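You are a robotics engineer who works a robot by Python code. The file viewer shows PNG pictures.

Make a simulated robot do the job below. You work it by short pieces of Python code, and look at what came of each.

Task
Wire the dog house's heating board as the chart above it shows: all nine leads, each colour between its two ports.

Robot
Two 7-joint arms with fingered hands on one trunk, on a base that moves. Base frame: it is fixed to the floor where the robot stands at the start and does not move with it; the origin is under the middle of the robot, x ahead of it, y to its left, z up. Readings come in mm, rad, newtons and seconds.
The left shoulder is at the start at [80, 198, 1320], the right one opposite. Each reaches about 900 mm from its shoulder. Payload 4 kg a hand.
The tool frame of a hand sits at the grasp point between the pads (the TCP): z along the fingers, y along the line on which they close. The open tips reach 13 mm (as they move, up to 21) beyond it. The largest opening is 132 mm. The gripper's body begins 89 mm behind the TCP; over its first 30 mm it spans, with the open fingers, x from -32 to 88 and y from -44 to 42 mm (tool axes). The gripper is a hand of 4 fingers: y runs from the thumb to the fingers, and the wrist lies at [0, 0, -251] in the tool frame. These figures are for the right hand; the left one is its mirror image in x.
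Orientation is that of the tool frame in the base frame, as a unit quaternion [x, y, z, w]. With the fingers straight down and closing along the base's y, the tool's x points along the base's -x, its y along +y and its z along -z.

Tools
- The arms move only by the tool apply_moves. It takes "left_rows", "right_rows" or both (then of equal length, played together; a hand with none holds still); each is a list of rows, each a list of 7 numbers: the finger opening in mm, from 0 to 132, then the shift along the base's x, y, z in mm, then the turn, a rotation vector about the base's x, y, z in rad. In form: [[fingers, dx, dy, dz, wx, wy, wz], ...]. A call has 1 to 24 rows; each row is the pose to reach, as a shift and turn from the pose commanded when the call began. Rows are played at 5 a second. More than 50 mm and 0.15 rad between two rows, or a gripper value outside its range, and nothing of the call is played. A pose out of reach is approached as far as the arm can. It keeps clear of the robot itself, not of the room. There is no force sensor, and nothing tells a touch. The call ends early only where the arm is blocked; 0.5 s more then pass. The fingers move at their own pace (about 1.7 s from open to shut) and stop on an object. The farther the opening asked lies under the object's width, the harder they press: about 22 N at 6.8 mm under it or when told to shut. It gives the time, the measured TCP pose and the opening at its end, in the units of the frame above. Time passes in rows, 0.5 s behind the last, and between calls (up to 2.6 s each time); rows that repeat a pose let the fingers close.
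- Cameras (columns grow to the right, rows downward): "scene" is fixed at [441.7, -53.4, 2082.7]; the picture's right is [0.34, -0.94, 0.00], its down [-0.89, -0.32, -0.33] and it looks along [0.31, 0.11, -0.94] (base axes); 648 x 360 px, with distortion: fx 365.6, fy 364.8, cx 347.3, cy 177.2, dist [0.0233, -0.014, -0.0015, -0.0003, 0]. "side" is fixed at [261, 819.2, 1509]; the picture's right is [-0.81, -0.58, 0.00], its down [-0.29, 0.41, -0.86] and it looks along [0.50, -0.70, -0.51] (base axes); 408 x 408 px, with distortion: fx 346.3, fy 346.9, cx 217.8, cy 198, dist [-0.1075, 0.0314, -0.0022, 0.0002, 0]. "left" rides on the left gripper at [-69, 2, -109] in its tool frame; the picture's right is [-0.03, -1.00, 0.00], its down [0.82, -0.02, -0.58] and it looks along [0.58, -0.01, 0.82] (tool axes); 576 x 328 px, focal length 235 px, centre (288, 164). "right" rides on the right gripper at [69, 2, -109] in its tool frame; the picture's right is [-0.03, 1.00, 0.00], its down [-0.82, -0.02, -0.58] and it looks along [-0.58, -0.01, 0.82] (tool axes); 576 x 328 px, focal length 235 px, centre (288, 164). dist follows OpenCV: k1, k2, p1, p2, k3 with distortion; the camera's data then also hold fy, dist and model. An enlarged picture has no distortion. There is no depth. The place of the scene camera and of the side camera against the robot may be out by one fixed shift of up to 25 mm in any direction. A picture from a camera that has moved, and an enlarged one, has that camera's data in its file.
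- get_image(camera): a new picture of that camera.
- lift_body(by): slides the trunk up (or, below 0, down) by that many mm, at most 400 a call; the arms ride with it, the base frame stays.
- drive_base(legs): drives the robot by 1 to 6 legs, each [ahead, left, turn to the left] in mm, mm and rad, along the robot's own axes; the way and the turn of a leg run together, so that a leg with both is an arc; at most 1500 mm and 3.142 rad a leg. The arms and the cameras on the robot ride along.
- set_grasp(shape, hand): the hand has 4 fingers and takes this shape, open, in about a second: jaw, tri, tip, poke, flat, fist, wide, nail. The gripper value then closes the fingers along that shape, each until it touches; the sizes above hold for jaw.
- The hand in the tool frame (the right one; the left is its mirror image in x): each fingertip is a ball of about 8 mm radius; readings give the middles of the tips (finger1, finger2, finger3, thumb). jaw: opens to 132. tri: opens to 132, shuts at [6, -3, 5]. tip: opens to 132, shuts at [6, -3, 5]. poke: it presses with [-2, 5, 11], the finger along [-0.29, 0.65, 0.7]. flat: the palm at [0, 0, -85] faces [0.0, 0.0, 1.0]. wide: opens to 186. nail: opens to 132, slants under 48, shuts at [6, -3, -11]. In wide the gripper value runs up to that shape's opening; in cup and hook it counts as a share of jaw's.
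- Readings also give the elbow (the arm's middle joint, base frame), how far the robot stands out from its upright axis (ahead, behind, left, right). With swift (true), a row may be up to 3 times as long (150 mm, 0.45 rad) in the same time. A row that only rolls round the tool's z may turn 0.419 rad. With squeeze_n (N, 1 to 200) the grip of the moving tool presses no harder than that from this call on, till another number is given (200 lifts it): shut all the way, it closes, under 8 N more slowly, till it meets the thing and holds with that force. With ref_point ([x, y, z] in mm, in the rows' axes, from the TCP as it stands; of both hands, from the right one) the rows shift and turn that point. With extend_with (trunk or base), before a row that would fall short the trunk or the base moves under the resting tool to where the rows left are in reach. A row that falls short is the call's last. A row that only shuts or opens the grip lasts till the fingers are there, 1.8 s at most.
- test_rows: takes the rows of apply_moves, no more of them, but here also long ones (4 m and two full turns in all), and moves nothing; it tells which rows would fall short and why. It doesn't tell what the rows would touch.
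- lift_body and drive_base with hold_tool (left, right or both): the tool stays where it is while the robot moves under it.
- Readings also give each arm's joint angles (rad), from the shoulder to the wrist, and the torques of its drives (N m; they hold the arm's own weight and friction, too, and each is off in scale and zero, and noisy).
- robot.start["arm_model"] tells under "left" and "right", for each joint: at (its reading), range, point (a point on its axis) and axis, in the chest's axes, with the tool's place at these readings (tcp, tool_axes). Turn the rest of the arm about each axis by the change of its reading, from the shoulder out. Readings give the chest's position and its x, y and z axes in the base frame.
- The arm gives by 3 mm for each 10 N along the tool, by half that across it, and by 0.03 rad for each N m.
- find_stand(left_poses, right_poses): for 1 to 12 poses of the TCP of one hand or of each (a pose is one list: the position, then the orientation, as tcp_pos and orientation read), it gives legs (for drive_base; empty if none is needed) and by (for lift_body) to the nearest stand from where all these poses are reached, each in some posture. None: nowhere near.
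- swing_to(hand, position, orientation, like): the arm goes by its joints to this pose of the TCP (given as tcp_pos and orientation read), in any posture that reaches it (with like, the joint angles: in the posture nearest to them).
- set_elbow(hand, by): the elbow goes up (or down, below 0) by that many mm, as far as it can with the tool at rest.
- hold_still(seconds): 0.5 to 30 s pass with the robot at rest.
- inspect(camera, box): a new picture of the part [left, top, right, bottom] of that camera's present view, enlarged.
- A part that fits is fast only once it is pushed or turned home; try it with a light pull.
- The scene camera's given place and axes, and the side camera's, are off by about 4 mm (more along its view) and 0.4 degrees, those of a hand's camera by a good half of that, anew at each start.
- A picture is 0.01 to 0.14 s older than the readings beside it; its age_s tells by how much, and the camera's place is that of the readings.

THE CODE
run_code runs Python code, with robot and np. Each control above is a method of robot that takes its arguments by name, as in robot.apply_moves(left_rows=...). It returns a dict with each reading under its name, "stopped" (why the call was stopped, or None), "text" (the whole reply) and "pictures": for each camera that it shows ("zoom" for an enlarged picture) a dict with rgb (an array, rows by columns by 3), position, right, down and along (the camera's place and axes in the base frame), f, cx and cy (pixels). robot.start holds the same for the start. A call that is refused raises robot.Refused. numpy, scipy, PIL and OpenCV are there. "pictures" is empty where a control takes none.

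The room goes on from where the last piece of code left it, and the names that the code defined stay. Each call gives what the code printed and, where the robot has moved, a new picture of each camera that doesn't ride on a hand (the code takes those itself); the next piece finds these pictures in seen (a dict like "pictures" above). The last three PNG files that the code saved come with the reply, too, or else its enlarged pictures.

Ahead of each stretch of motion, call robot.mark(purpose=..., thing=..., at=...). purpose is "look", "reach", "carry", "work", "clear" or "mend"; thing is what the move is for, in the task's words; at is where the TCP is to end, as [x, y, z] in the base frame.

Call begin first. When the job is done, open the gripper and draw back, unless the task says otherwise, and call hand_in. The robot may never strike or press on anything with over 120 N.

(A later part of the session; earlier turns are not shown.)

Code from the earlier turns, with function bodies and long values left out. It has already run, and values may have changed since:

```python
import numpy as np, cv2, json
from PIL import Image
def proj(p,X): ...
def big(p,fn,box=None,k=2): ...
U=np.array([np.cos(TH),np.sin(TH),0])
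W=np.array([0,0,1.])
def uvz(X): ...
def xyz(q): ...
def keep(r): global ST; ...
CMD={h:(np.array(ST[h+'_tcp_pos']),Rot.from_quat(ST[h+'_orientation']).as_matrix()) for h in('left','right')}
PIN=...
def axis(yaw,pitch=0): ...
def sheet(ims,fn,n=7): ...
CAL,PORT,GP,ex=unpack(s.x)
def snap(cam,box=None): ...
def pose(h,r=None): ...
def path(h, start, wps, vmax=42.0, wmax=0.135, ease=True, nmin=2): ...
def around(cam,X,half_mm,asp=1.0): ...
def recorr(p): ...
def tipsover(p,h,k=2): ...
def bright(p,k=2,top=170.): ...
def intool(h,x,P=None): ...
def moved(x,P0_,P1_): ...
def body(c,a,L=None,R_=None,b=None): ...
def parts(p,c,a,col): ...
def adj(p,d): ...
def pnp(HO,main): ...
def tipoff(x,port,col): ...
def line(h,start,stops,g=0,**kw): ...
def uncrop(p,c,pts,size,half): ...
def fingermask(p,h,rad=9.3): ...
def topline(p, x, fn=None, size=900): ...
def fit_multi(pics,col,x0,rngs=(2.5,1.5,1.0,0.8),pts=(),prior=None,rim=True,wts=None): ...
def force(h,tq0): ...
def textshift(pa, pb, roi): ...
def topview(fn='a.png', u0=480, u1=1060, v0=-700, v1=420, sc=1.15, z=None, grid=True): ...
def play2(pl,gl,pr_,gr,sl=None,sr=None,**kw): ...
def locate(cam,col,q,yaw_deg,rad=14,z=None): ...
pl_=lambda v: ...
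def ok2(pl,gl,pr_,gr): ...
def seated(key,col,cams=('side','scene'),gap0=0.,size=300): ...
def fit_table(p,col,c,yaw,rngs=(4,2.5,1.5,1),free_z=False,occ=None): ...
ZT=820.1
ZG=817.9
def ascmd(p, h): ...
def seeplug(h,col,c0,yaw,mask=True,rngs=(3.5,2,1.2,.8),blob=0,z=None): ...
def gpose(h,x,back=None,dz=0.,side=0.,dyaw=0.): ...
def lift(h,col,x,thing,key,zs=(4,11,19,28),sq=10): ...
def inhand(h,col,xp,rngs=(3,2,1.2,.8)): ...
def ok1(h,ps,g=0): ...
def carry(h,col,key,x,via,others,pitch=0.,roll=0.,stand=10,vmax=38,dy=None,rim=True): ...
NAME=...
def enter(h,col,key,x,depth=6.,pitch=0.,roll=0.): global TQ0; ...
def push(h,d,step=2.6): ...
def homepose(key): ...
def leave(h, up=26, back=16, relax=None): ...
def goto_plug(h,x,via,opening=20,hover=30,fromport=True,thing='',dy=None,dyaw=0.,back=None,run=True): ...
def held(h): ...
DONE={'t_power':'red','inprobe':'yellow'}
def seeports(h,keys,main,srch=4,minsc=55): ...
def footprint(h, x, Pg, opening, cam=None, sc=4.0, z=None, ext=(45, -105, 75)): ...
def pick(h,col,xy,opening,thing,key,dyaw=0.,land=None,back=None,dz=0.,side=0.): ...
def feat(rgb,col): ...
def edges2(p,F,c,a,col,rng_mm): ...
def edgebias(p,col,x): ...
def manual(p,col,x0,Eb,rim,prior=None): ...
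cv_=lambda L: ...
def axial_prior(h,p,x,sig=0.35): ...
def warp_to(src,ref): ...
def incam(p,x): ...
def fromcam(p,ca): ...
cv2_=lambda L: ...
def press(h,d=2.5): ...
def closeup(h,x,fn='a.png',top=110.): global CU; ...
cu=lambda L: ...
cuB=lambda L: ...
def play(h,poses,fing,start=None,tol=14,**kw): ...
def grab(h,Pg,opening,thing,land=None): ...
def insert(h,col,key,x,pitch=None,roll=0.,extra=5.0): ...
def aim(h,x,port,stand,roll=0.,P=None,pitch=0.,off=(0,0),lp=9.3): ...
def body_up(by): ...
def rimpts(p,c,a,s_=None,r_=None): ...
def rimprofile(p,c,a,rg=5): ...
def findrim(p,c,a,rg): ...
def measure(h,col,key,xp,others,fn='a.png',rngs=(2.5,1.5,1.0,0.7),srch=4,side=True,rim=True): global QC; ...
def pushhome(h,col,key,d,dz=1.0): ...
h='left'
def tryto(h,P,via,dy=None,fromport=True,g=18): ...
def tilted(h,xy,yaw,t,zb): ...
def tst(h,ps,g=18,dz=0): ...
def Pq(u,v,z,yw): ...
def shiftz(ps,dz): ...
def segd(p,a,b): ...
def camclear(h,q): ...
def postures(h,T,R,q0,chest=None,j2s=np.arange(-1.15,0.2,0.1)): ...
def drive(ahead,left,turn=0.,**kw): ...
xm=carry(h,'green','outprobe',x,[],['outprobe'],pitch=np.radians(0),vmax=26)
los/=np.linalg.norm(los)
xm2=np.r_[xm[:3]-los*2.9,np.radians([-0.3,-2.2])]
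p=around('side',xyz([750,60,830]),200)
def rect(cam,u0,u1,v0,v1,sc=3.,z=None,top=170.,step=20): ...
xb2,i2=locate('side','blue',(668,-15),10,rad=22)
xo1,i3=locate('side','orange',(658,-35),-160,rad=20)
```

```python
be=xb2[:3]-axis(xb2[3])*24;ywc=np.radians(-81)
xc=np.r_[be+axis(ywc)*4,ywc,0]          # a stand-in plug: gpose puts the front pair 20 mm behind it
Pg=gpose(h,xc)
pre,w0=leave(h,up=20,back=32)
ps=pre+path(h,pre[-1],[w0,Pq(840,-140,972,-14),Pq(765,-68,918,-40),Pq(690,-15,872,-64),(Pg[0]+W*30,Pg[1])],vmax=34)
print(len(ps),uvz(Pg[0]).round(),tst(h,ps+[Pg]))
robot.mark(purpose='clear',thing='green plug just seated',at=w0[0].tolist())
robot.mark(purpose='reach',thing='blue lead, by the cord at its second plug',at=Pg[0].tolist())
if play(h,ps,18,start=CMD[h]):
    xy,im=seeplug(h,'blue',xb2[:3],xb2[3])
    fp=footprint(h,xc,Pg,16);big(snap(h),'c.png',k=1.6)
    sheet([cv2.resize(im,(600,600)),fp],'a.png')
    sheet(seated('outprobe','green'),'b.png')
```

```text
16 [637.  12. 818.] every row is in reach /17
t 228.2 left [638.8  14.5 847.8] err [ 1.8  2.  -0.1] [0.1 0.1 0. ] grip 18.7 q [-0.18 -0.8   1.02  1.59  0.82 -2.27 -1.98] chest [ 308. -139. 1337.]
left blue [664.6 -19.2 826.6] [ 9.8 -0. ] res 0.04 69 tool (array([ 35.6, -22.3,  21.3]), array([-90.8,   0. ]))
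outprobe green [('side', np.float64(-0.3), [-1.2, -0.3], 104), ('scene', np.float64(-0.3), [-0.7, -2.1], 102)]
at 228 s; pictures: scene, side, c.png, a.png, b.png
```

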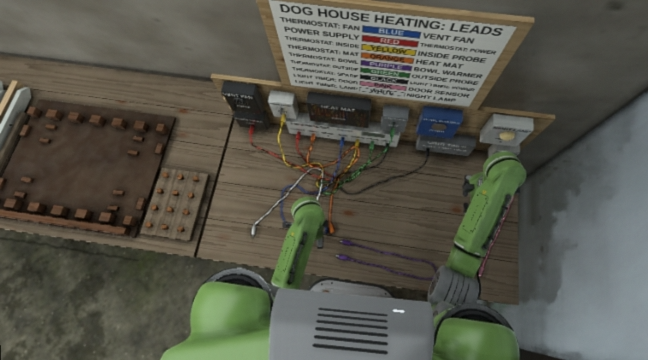

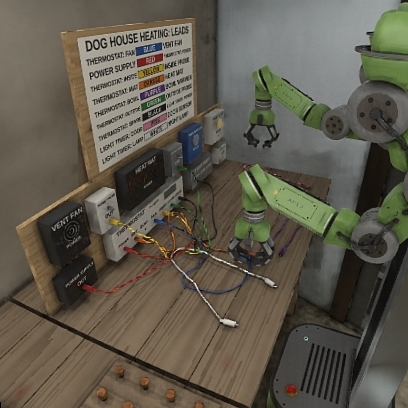

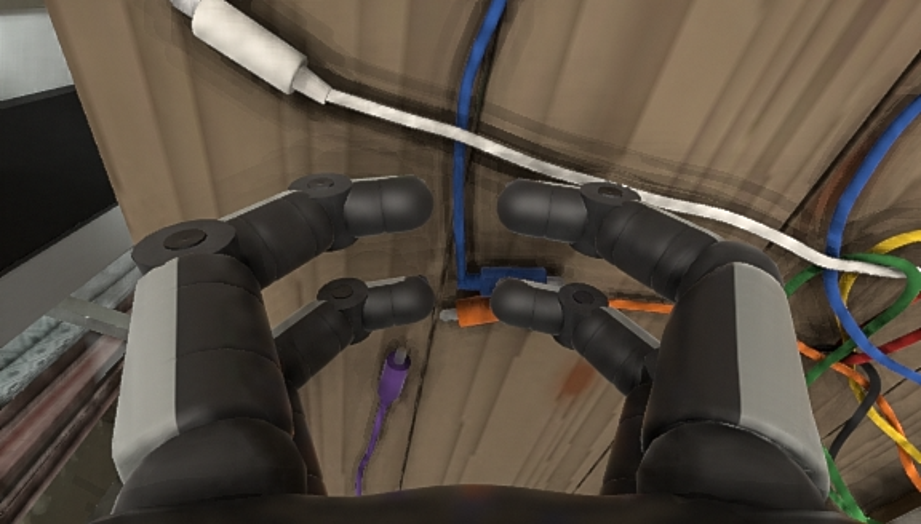

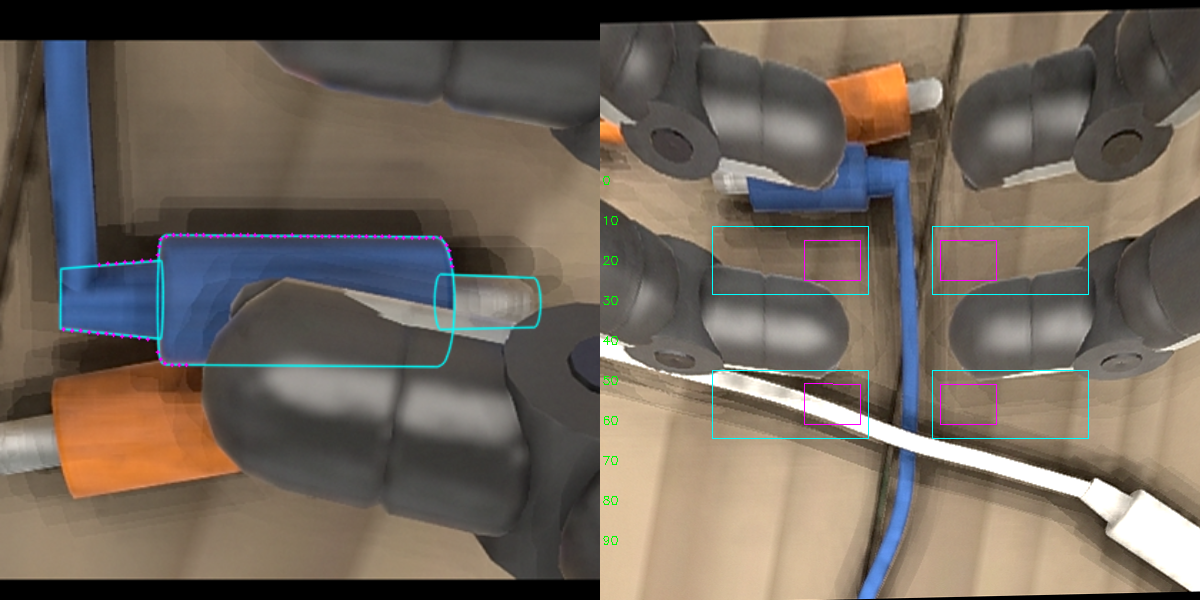

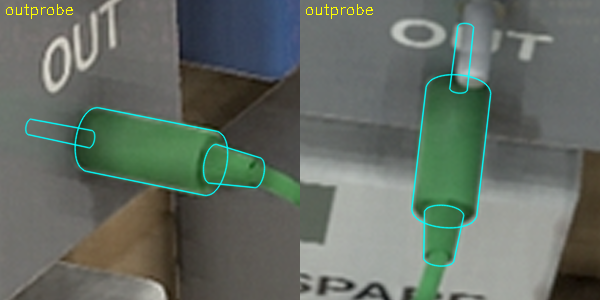

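```python
PL=gpose(h,xc,back=16.8,side=-1.4);Pg=gpose(h,xc,back=19.5,side=-1.4)
grab(h,Pg,13,'blue lead, by the cord at its second plug',land=PL)
big(snap(h),'b.png',k=1.6)
p=snap(h,[190,70,390,230]);Image.fromarray(cv2.resize(bright(p,1,150.),None,fx=1.6,fy=1.6,interpolation=cv2.INTER_CUBIC)).save('a.png')
```

```text
t 230.7 left [637.5  13.7 819.2] err [1.8 1.9 1.3] [-0.1  0.1  0.2] grip 0.1 q [-0.18 -0.76  0.93  1.57  0.75 -2.16 -2.05] chest [ 308. -139. 1337.]
[[-18.0, 5.3, -9.3], [17.6, 6.7, -9.2], [17.8, -7.0, -9.5], [-17.3, -7.0, -8.9]]
at 231 s; pictures: scene, side, b.png, a.png
```

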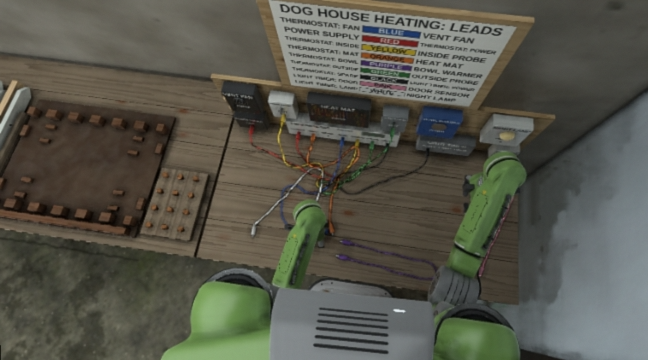

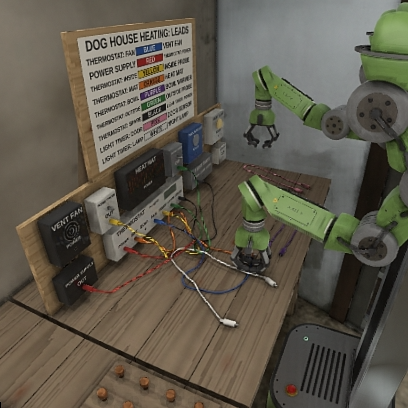

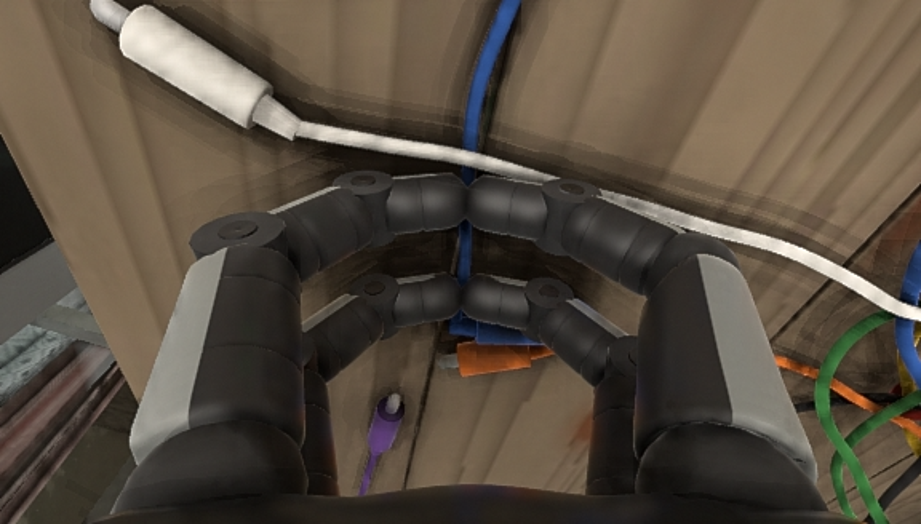

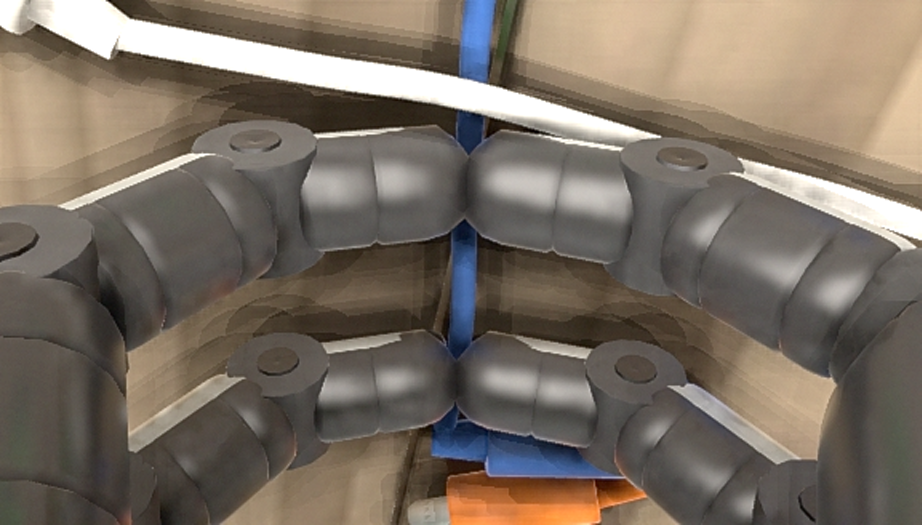

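```python
P_=CMD[h]
robot.mark(purpose='carry',thing='blue plug out from beside the orange plug',at=xyz([705,-130,ZG]).tolist())
play(h,[(P_[0]+W*z+U*z*0.15,P_[1]) for z in(4,10,17,24)],0,start=P_,squeeze_n=10);print(ST[h+'_fingertips'])
big(snap(h),'b.png',k=1.6)
p=around('side',xyz([650,0,835]),80);Image.fromarray(cv2.resize(bright(p,1,170.),None,fx=2,fy=2,interpolation=cv2.INTER_CUBIC)).save('a.png')
```

```text
t 232.0 left [641.2  14.2 842.7] err [1.9 2.4 0.8] [-0.1  0.1  0.2] grip 0.1 q [-0.17 -0.79  1.    1.58  0.8  -2.24 -2.  ] chest [ 308. -139. 1337.]
[[-18.0, 5.3, -9.3], [17.6, 6.7, -9.2], [19.1, -6.1, -9.3], [-17.3, -7.0, -8.9]]
at 232 s; pictures: scene, side, b.png, a.png
```

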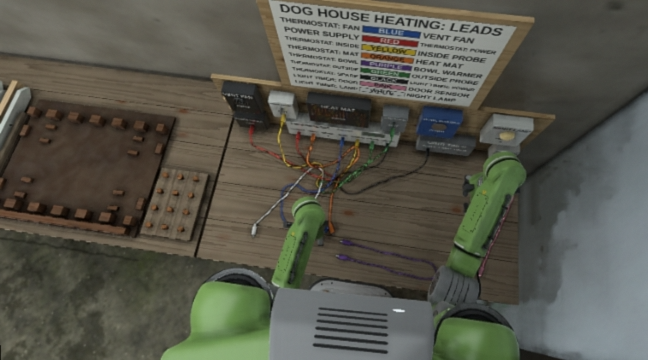

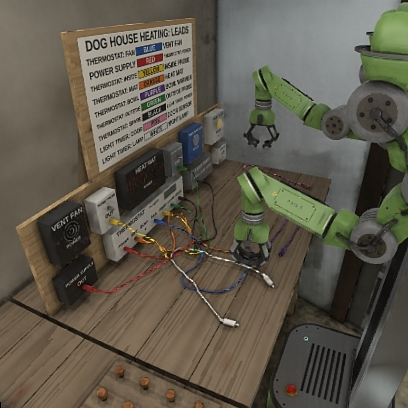

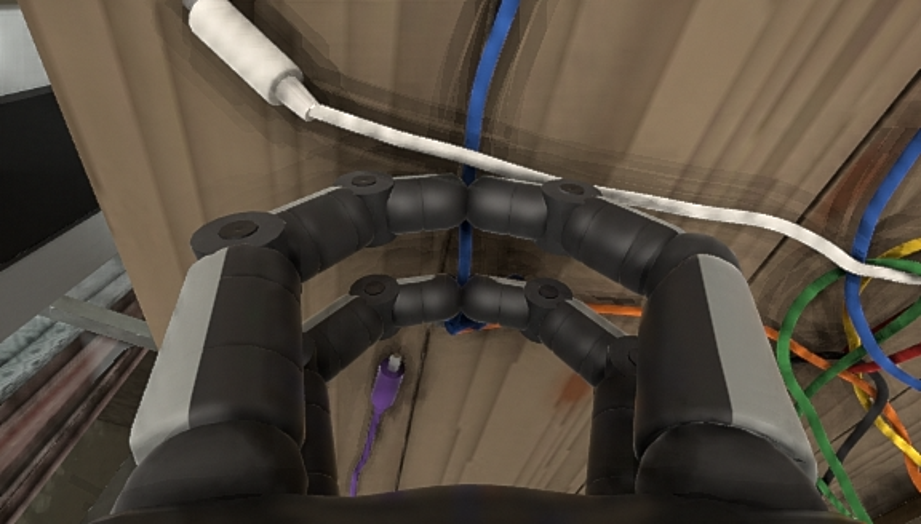

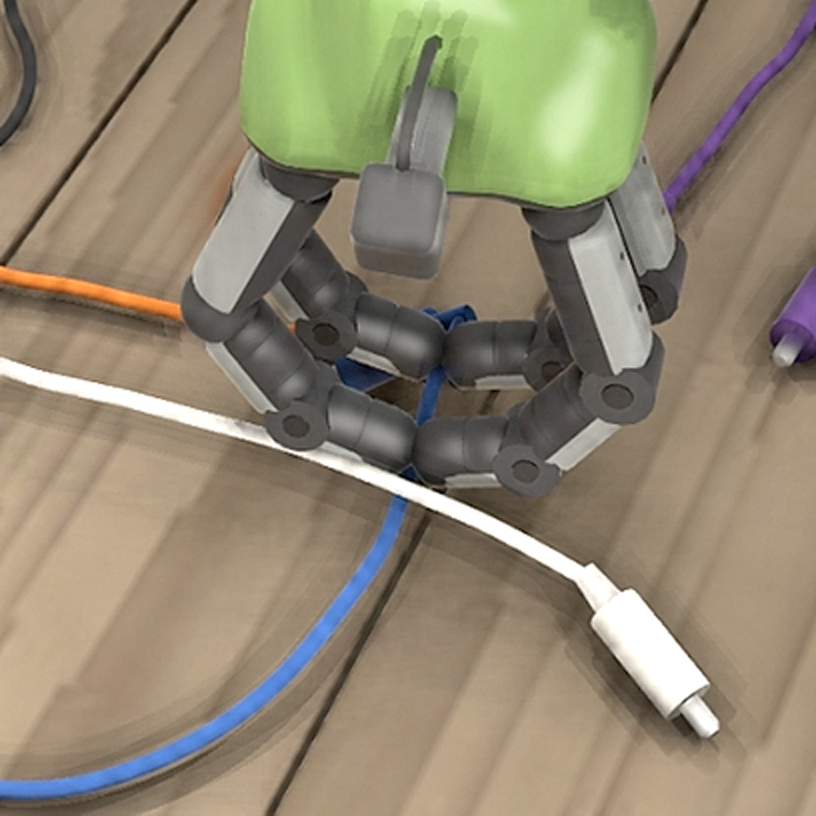

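```python
P_=CMD[h]
ps=path(h,P_,[Pq(668,4,872,-82),Pq(722,-30,886,-85),Pq(738,-120,888,-90),Pq(728,-265,884,-92)],vmax=30)
print(len(ps),tst(h,ps,0))
if play(h,ps,0,start=P_):
    big(snap(h),'b.png',k=1.6)
    p=around('side',xyz([730,-50,835]),260);Image.fromarray(cv2.resize(bright(p,1,170.),None,fx=2.6,fy=2.6,interpolation=cv2.INTER_CUBIC)).save('a.png')
```

```text
13 every row is in reach /13
t 235.2 left [ 729.4 -265.   885.1] err [1.4 0.  1.1] [ 0.1 -0.1  0.2] grip 0.1 q [-0.76  0.02  0.95  0.82  0.81 -2.26 -1.6 ] chest [ 308. -140. 1336.]
at 237 s; pictures: scene, side, b.png, a.png
```

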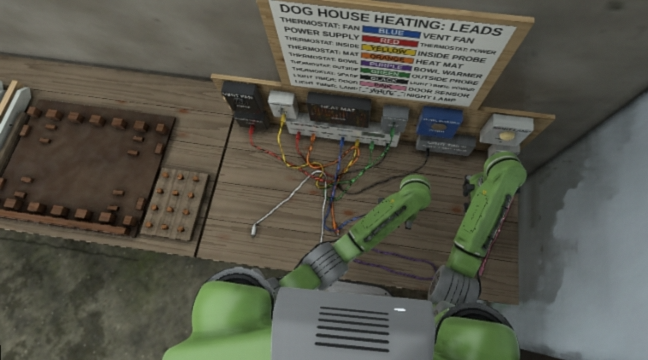

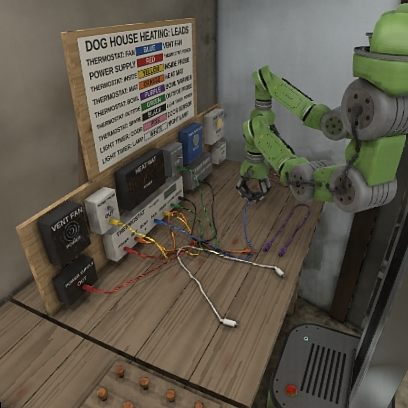

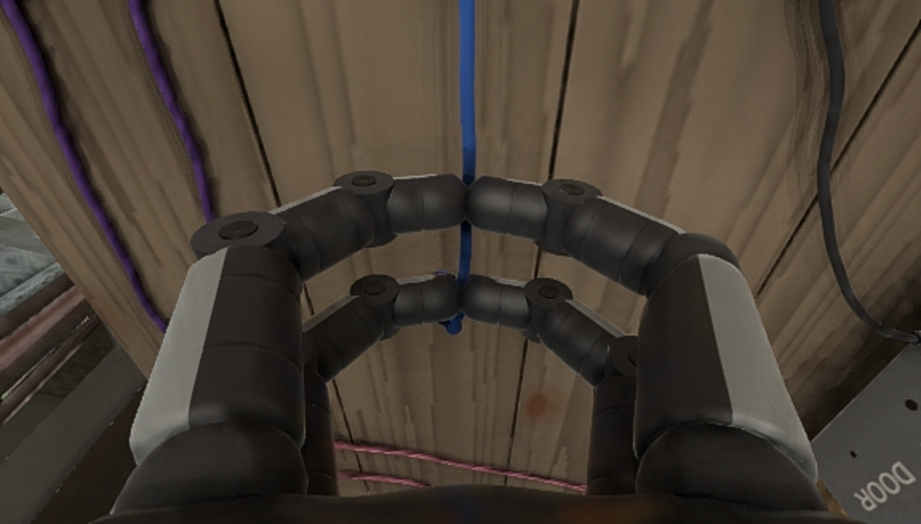

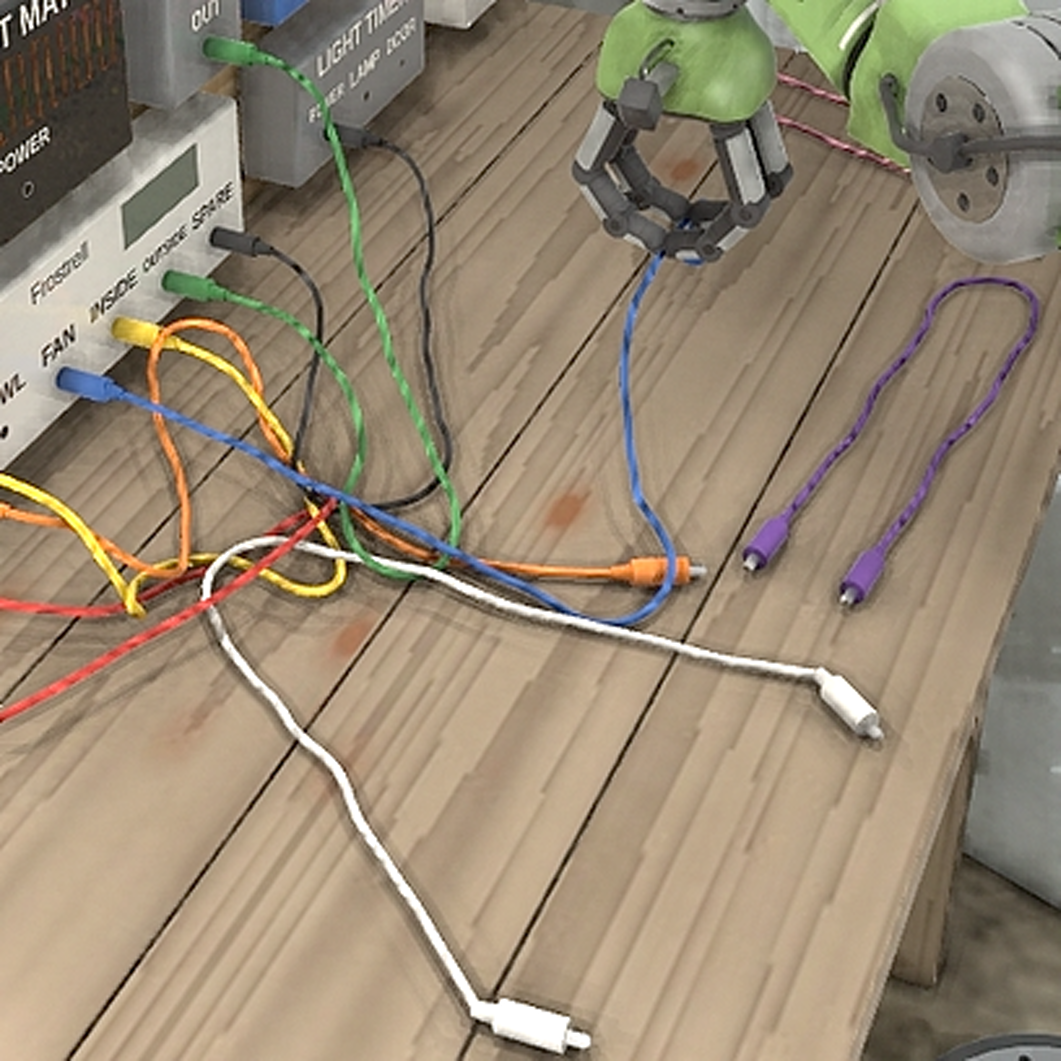

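```python
T,R=pose(h);c=T+R@[30,0,20]
pr=around('right',c,60);ps_=around('side',c,45)
Image.fromarray(np.hstack([cv2.resize(bright(pr,1,170.),(1054,600),interpolation=cv2.INTER_CUBIC),cv2.resize(bright(ps_,1,170.),(600,600),interpolation=cv2.INTER_CUBIC)])).save('a.png')
big(snap('right'),'b.png',k=1.6)
```

```text
at 243 s; pictures: a.png, b.png
```

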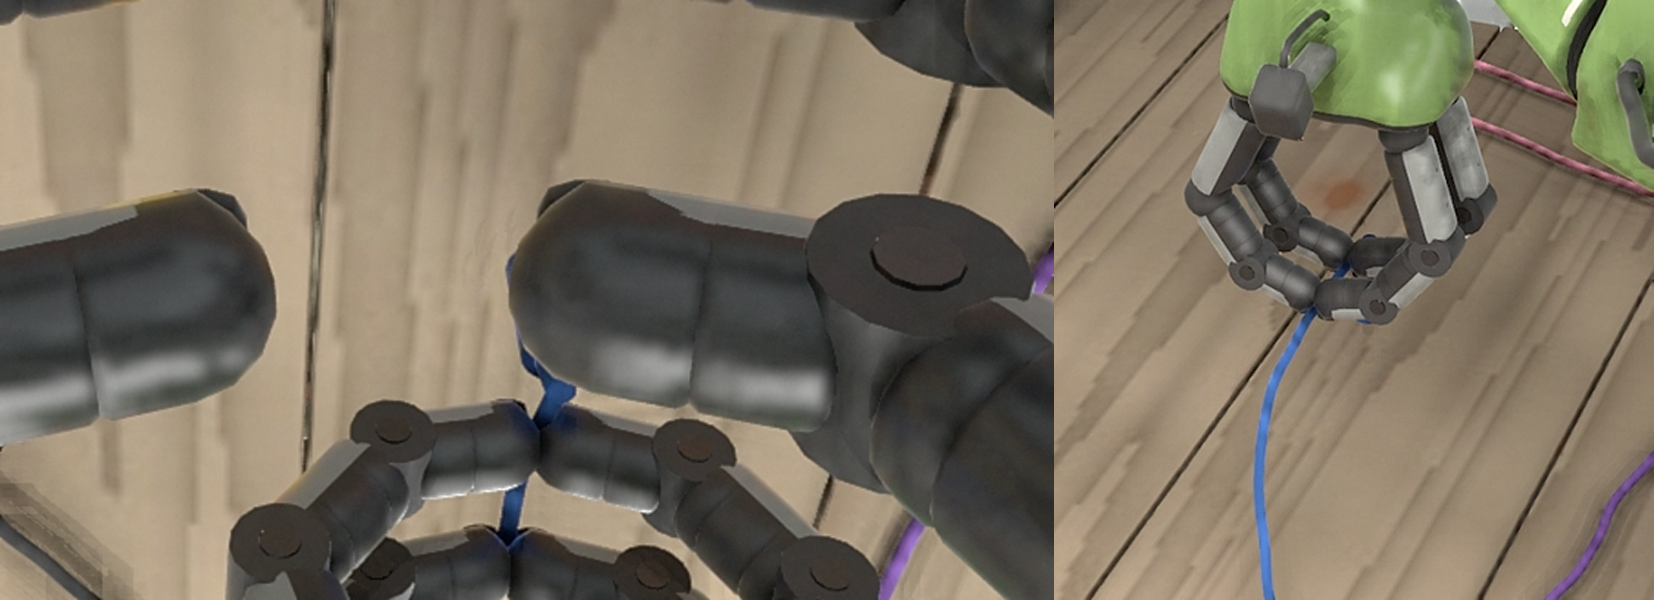

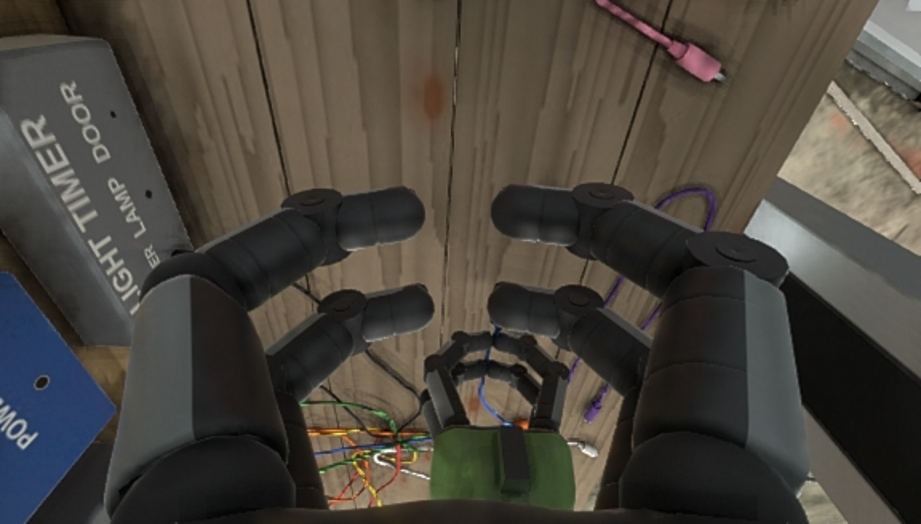

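```python
P_=CMD[h]
ps=[Pq(727,v_,z_,-91) for v_,z_ in((-274,880),(-282,871),(-279,864),(-268,861),(-252,857),(-236,847),(-223,834),(-213,823),(-204,819),(-198,818.2))]
robot.mark(purpose='carry',thing='blue plug, laid down in line with its cord',at=ps[-1][0].tolist())
if play(h,ps,0,start=P_):
    big(snap(h),'b.png',k=1.6)
    c0=CMD[h][0]+CMD[h][1]@[58,0,0]
    xy,im=seeplug(h,'blue',c0,np.radians(-91),blob=12,rngs=(5,3,1.5,.8))
    p=around('side',xyz([720,-80,835]),200);sheet([cv2.resize(im,(700,700)),cv2.resize(bright(p,1,170.),(700,700),interpolation=cv2.INTER_CUBIC)],'a.png')
```

```text
t 245.7 left [ 727.8 -196.7  819.2] err [0.8 1.3 1. ] [ 0.  0. -0.] grip 0.1 q [-0.64 -0.13  0.87  0.96  0.71 -2.09 -1.8 ] chest [ 308. -139. 1336.]
left blue [ 722.2 -253.6  826.5] [-92.5  -0.2] res 0.09 95 tool (array([55.7,  3.9, -8.3]), array([1.5, 0.2]))
at 246 s; pictures: scene, side, b.png, a.png
```

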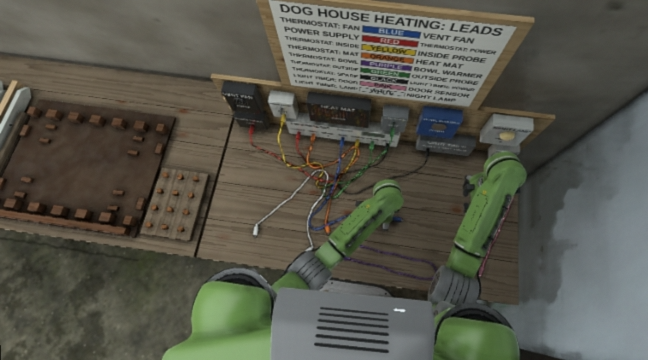

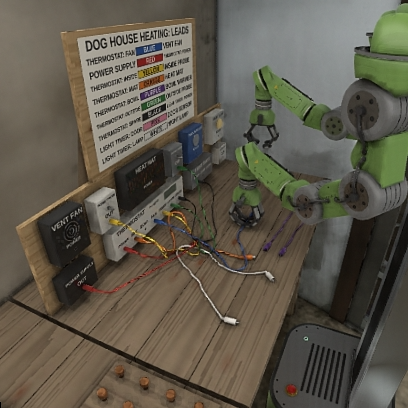

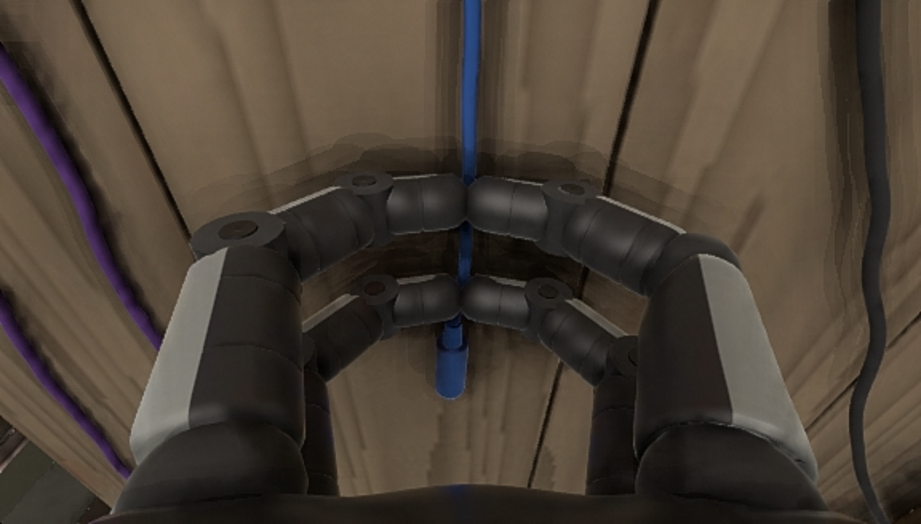

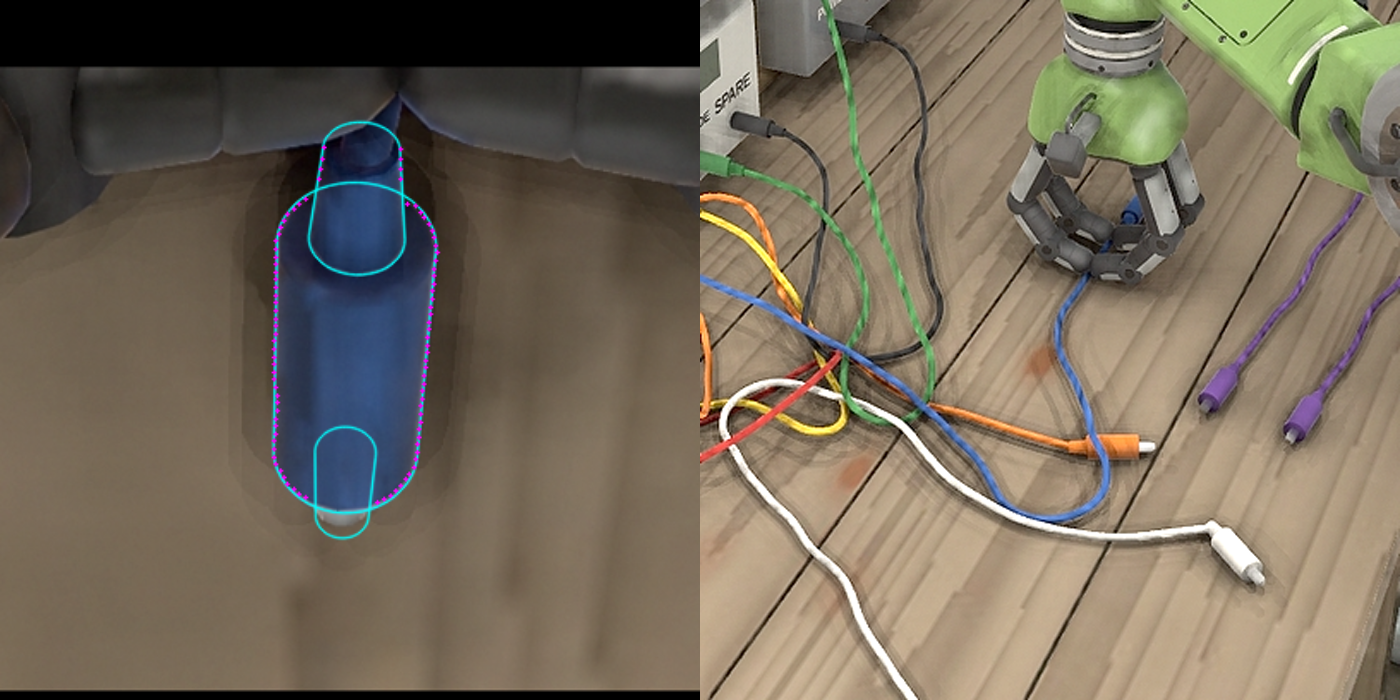

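```python
Pg=gpose(h,xy);T0,R0=CMD[h]
robot.mark(purpose='reach',thing='blue lead, second plug',at=Pg[0].tolist())
play(h,[(T0,R0),(T0+W*1,R0),(T0+W*2+(Pg[0]-T0)*0.3,R0)],18,start=CMD[h])
xy,im=seeplug(h,'blue',xy[:3],xy[3],blob=8,rngs=(5,3,1.5,.8));big(snap(h),'c.png',k=1.6)
t=intool(h,xy,CMD[h])
if abs(t[0][1])<6 and abs(t[1][0])<9:
    x=pick(h,'blue',xy,18,'blue lead, second plug','fan')
```

```text
t 247.4 left [ 727.7 -203.2  819. ] err [ 1.6  0.1 -1.1] [ 0.1 -0.1 -0. ] grip 17.6 q [-0.65 -0.12  0.87  0.95  0.71 -2.09 -1.79] chest [ 309. -139. 1336.]
left blue [ 732.8 -259.   826.6] [-73.3   0. ] res 0.33 26 tool (array([55.5, -7.7, -6.4]), array([-17.7,  -0. ]))
at 248 s; pictures: scene, side, c.png
```

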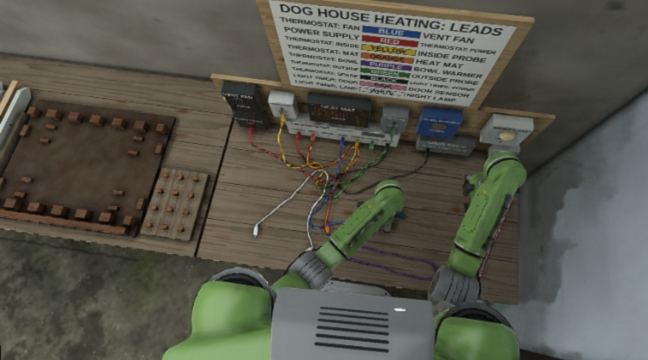

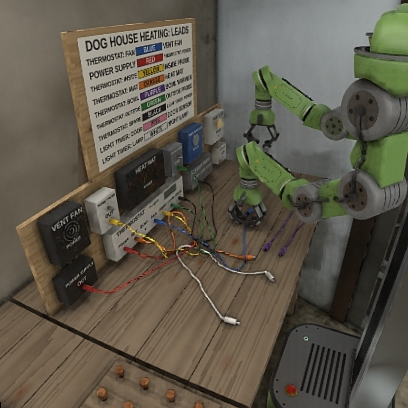

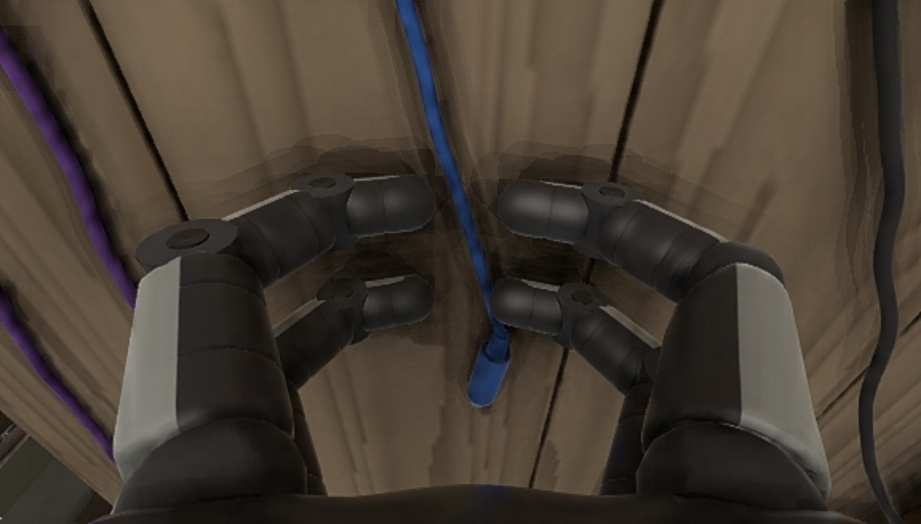

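```python
c0=CMD[h][0]+CMD[h][1]@[52,-12,0]
xy,im=seeplug(h,'blue',c0,np.radians(-112),blob=8,rngs=(5,3,1.5,.8))
dy_=np.radians(-92)-xy[3]
fp=footprint(h,xy,gpose(h,xy,dyaw=dy_,side=-2),26)
sheet([cv2.resize(im,(600,600)),fp],'a.png')
```

```text
left blue [ 736.7 -266.8  826.6] [-1.005e+02 -1.000e-01] res 0.05 97 tool (array([ 63.3, -11.7,  -6.4]), array([9.5, 0.1]))
at 248 s; pictures: a.png
```

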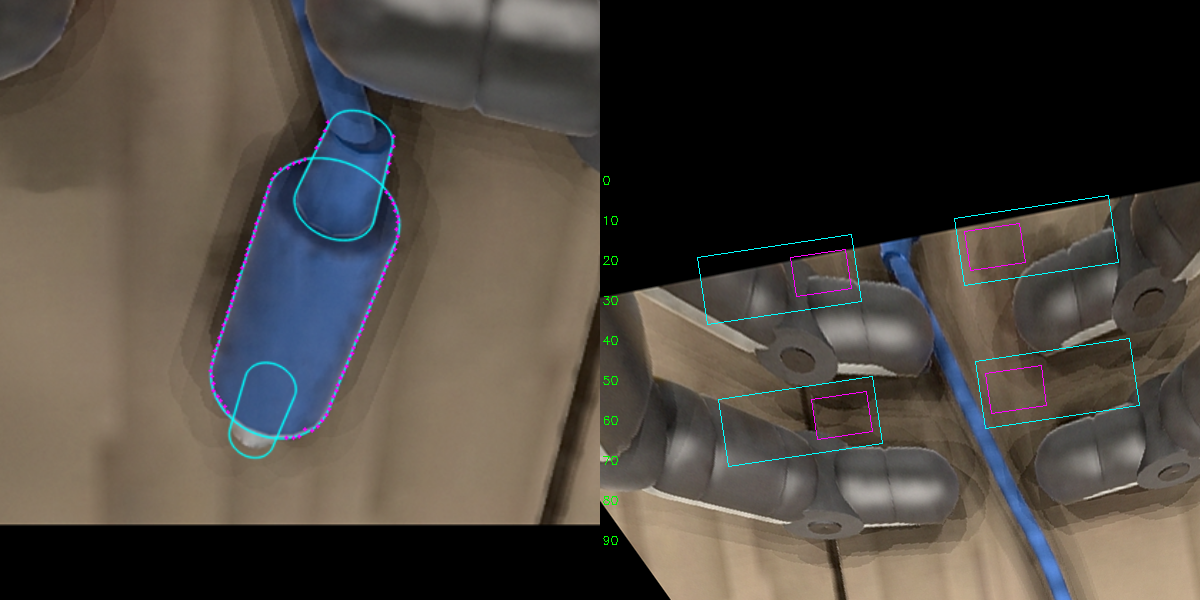

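```python
x=pick(h,'blue',xy,25,'blue lead, second plug','fan',dyaw=13,land=34,back=19.5)
```

```text
t 252.0 left [ 741.3 -228.7  818.6] err [1.9 1.  0.7] [-0.2  0.3 -0. ] grip 0.0 q [-0.68  0.    0.81  0.85  0.69 -2.04 -1.73] chest [ 308. -139. 1336.]
[[-18.4, 5.8, -10.6], [18.0, 9.3, -10.1], [18.0, -8.9, -11.3], [-18.1, -8.3, -10.6]]
left blue [ 740.4 -269.1  826.6] [-88.9  -0. ] res 0.05 59 tool (array([39.5,  0.7, -8.7]), array([1.5, 0. ]))
t 253.2 left [ 742.8 -230.6  845.5] err [ 3.4 -1.  -0.4] [-0.2  0.3 -0. ] grip 0.0 q [-0.68 -0.02  0.89  0.86  0.74 -2.14 -1.68] chest [ 309. -139. 1336.]
[[-18.3, 6.4, -9.2], [18.3, 7.9, -11.0], [18.0, -8.9, -11.3], [-18.1, -8.3, -10.6]]
in hand (array([40.5,  0.3, -4.3]), array([1.1, 2.4])) [-88.5  -2.4] 54
at 253 s; pictures: scene, side, b.png, a.png
```

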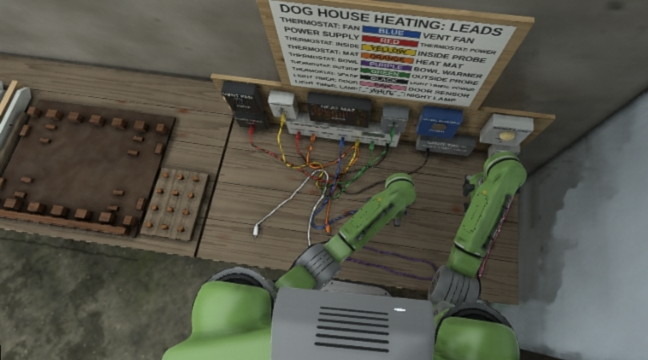

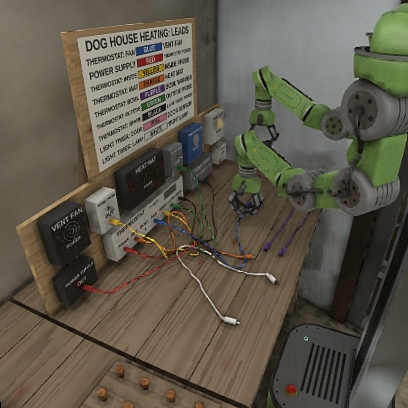

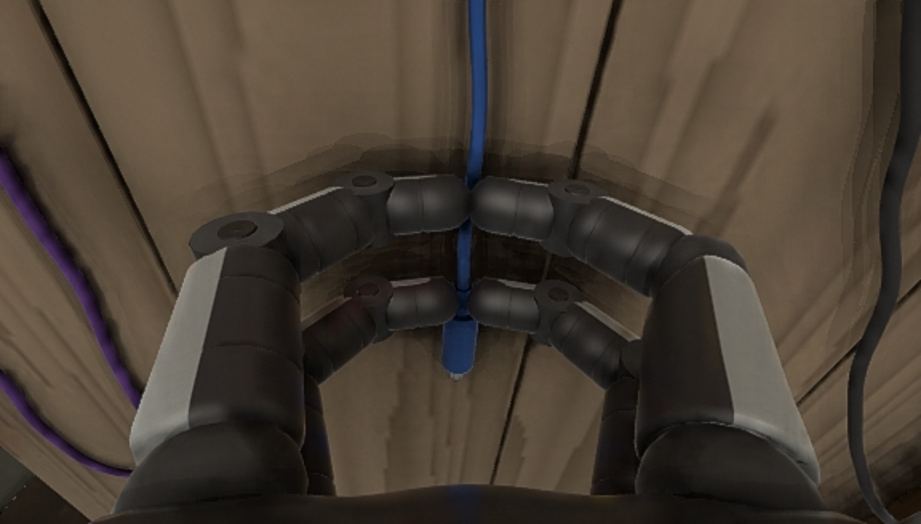

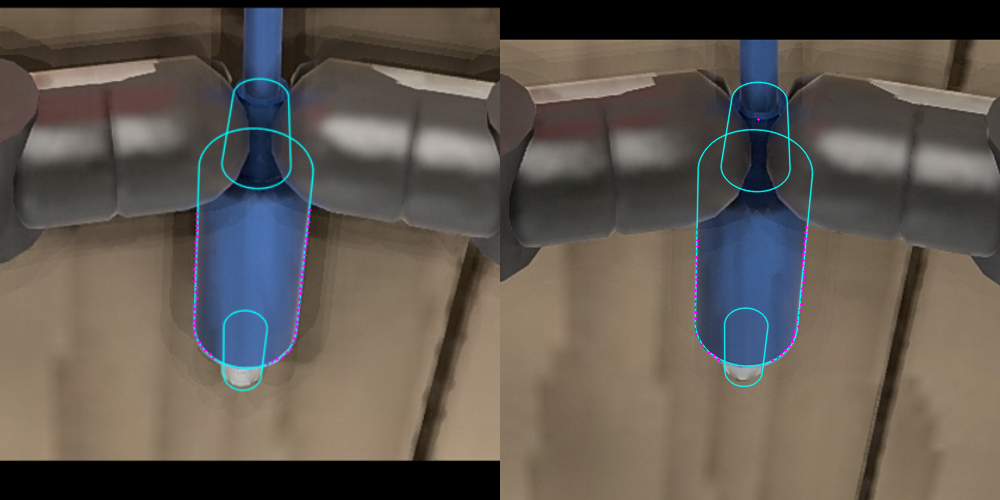

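```python
xm=carry(h,'blue','fan',x,[(768,-150,925,-66),(815,20,978,-34),(848,190,986,-10)],['fan'],pitch=0.,vmax=40)
```

```text
t 257.6 left [918.  303.2 978. ] err [ 2.3  2.2 -1.2] [-0.1 -0.1 -0. ] grip 0.0 q [ 0.44  0.6   0.73  0.49  0.81 -2.22 -1.2 ] chest [ 311. -136. 1335.]
[[-18.3, 6.4, -9.2], [18.3, 7.9, -11.0], [18.0, -8.9, -11.3], [-18.1, -8.3, -10.6]]
  fan 76 [ 0.9 -0.6]; cam [ 0.2 -0.6  0.3] [-0.04 -0.04 -0.06] 0.0
plug [955.8 304.  986.8] [0.3 1.8] tool (array([40.5, -2.4, -5.9]), array([0.5, 0.5])) tip [-10.12   3.04   2.32]
both [956.6 304.  986.1] [0.3 2.3] tool (array([41.2, -2.4, -5.2]), array([0.4, 0.1])) tip [-9.4   3.08  1.88] 19
at 258 s; pictures: scene, side, a.png
```

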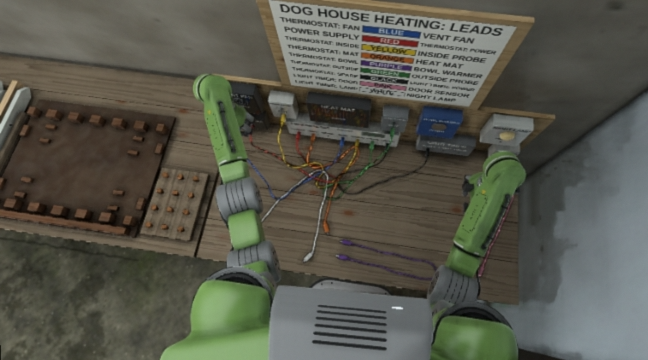

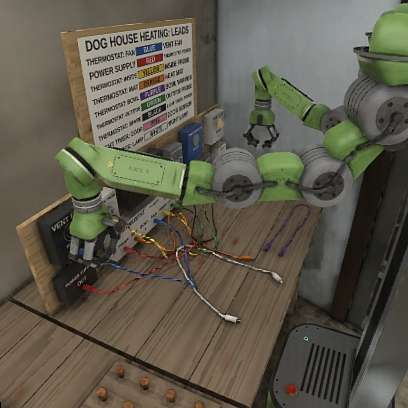

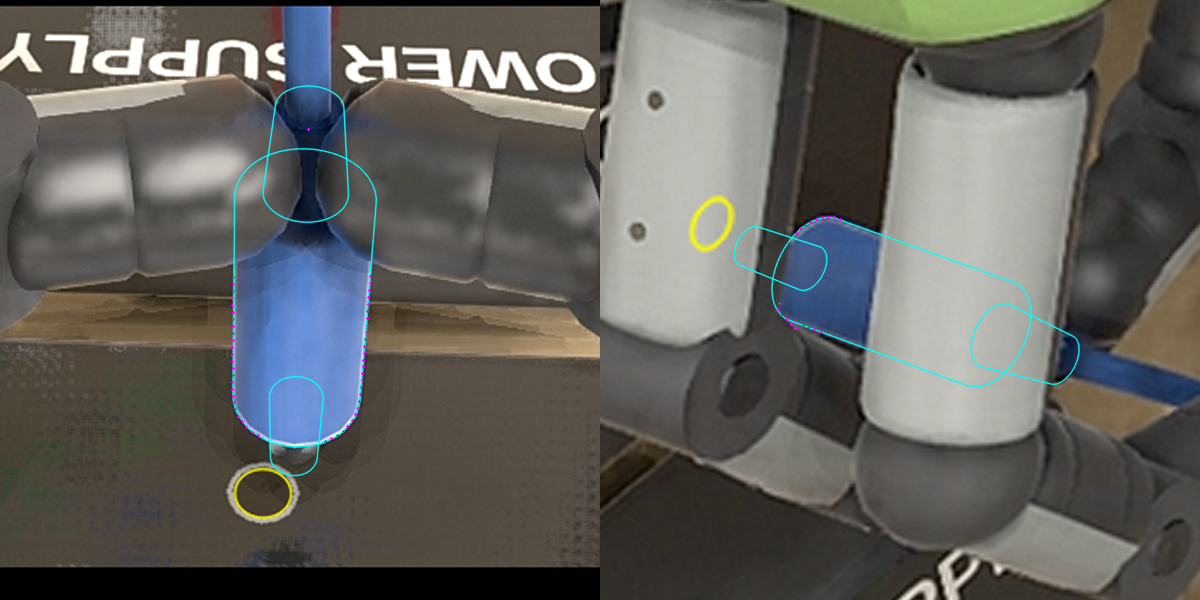

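```python
def align(h,col,key,x,gap=4.5,pitch=0.,**kw):
    P_=CMD[h];Pn=aim(h,x,PORT[key],PIN[col][0]+gap,pitch=pitch)
    robot.mark(purpose='work',thing=col+' plug into '+NAME[key],at=aim(h,x,PORT[key],0,pitch=pitch)[0].tolist())
    play(h,path(h,P_,[Pn],vmax=5,wmax=0.04,ease=False),0,start=P_)
    return measure(h,col,key,moved(x,P_,CMD[h]),[key],fn='b.png',**kw)[0]
_enter=enter
def enter(h,col,key,x,depth=6.,pitch=0.,roll=0.):
    global TQ0
    P_=CMD[h];lp=PIN[col][0];cur=-tipoff(x,PORT[key],col)[0]
    if cur>7:return _enter(h,col,key,x,depth,pitch,roll)
    ss=[lp+max(cur-1.5,2.2)]+list(np.linspace(lp,lp-depth,int(np.ceil(depth/2.6))+1))
    st=[aim(h,x,PORT[key],s_,P=P_,pitch=pitch,roll=roll) for s_ in ss]
    robot.mark(purpose='work',thing=col+' plug into '+NAME[key],at=aim(h,x,PORT[key],0,P=P_,pitch=pitch)[0].tolist())
    TQ0=np.array(ST[h+'_joint torques']);play(h,st,0,start=P_);print(ST[h+'_fingertips'],'force',force(h,TQ0))
    return moved(x,P_,CMD[h])
xm2=align(h,'blue','fan',xm)
t=tipoff(xm2,PORT['fan'],'blue')
if np.abs(t[1:]).max()<1.5:print(insert(h,'blue','fan',xm2,pitch=0.))
```

```text
t 259.1 left [921.9 299.4 978.5] err [ 1.6  0.7 -1.4] [0.  0.1 0. ] grip 0.0 q [ 0.43  0.68  0.67  0.43  0.79 -2.23 -1.2 ] chest [ 311. -136. 1335.]
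  fan 88 [ 1.3 -0.5]; cam [ 0.2 -1.   0.2] [-0.06 -0.03 -0.08] 0.1
plug [960.  299.2 985.6] [-0.3 -0.8] tool (array([39.8, -0.4, -5.7]), array([0.4, 0.9])) tip [-5.92 -2.02  0.08]
both [961.3 299.2 984.5] [-0.3  0.2] tool (array([41.1, -0.4, -4.6]), array([ 0.5, -0.1])) tip [-4.62 -2.02 -0.61] 10
at 259 s; pictures: scene, side, b.png
```

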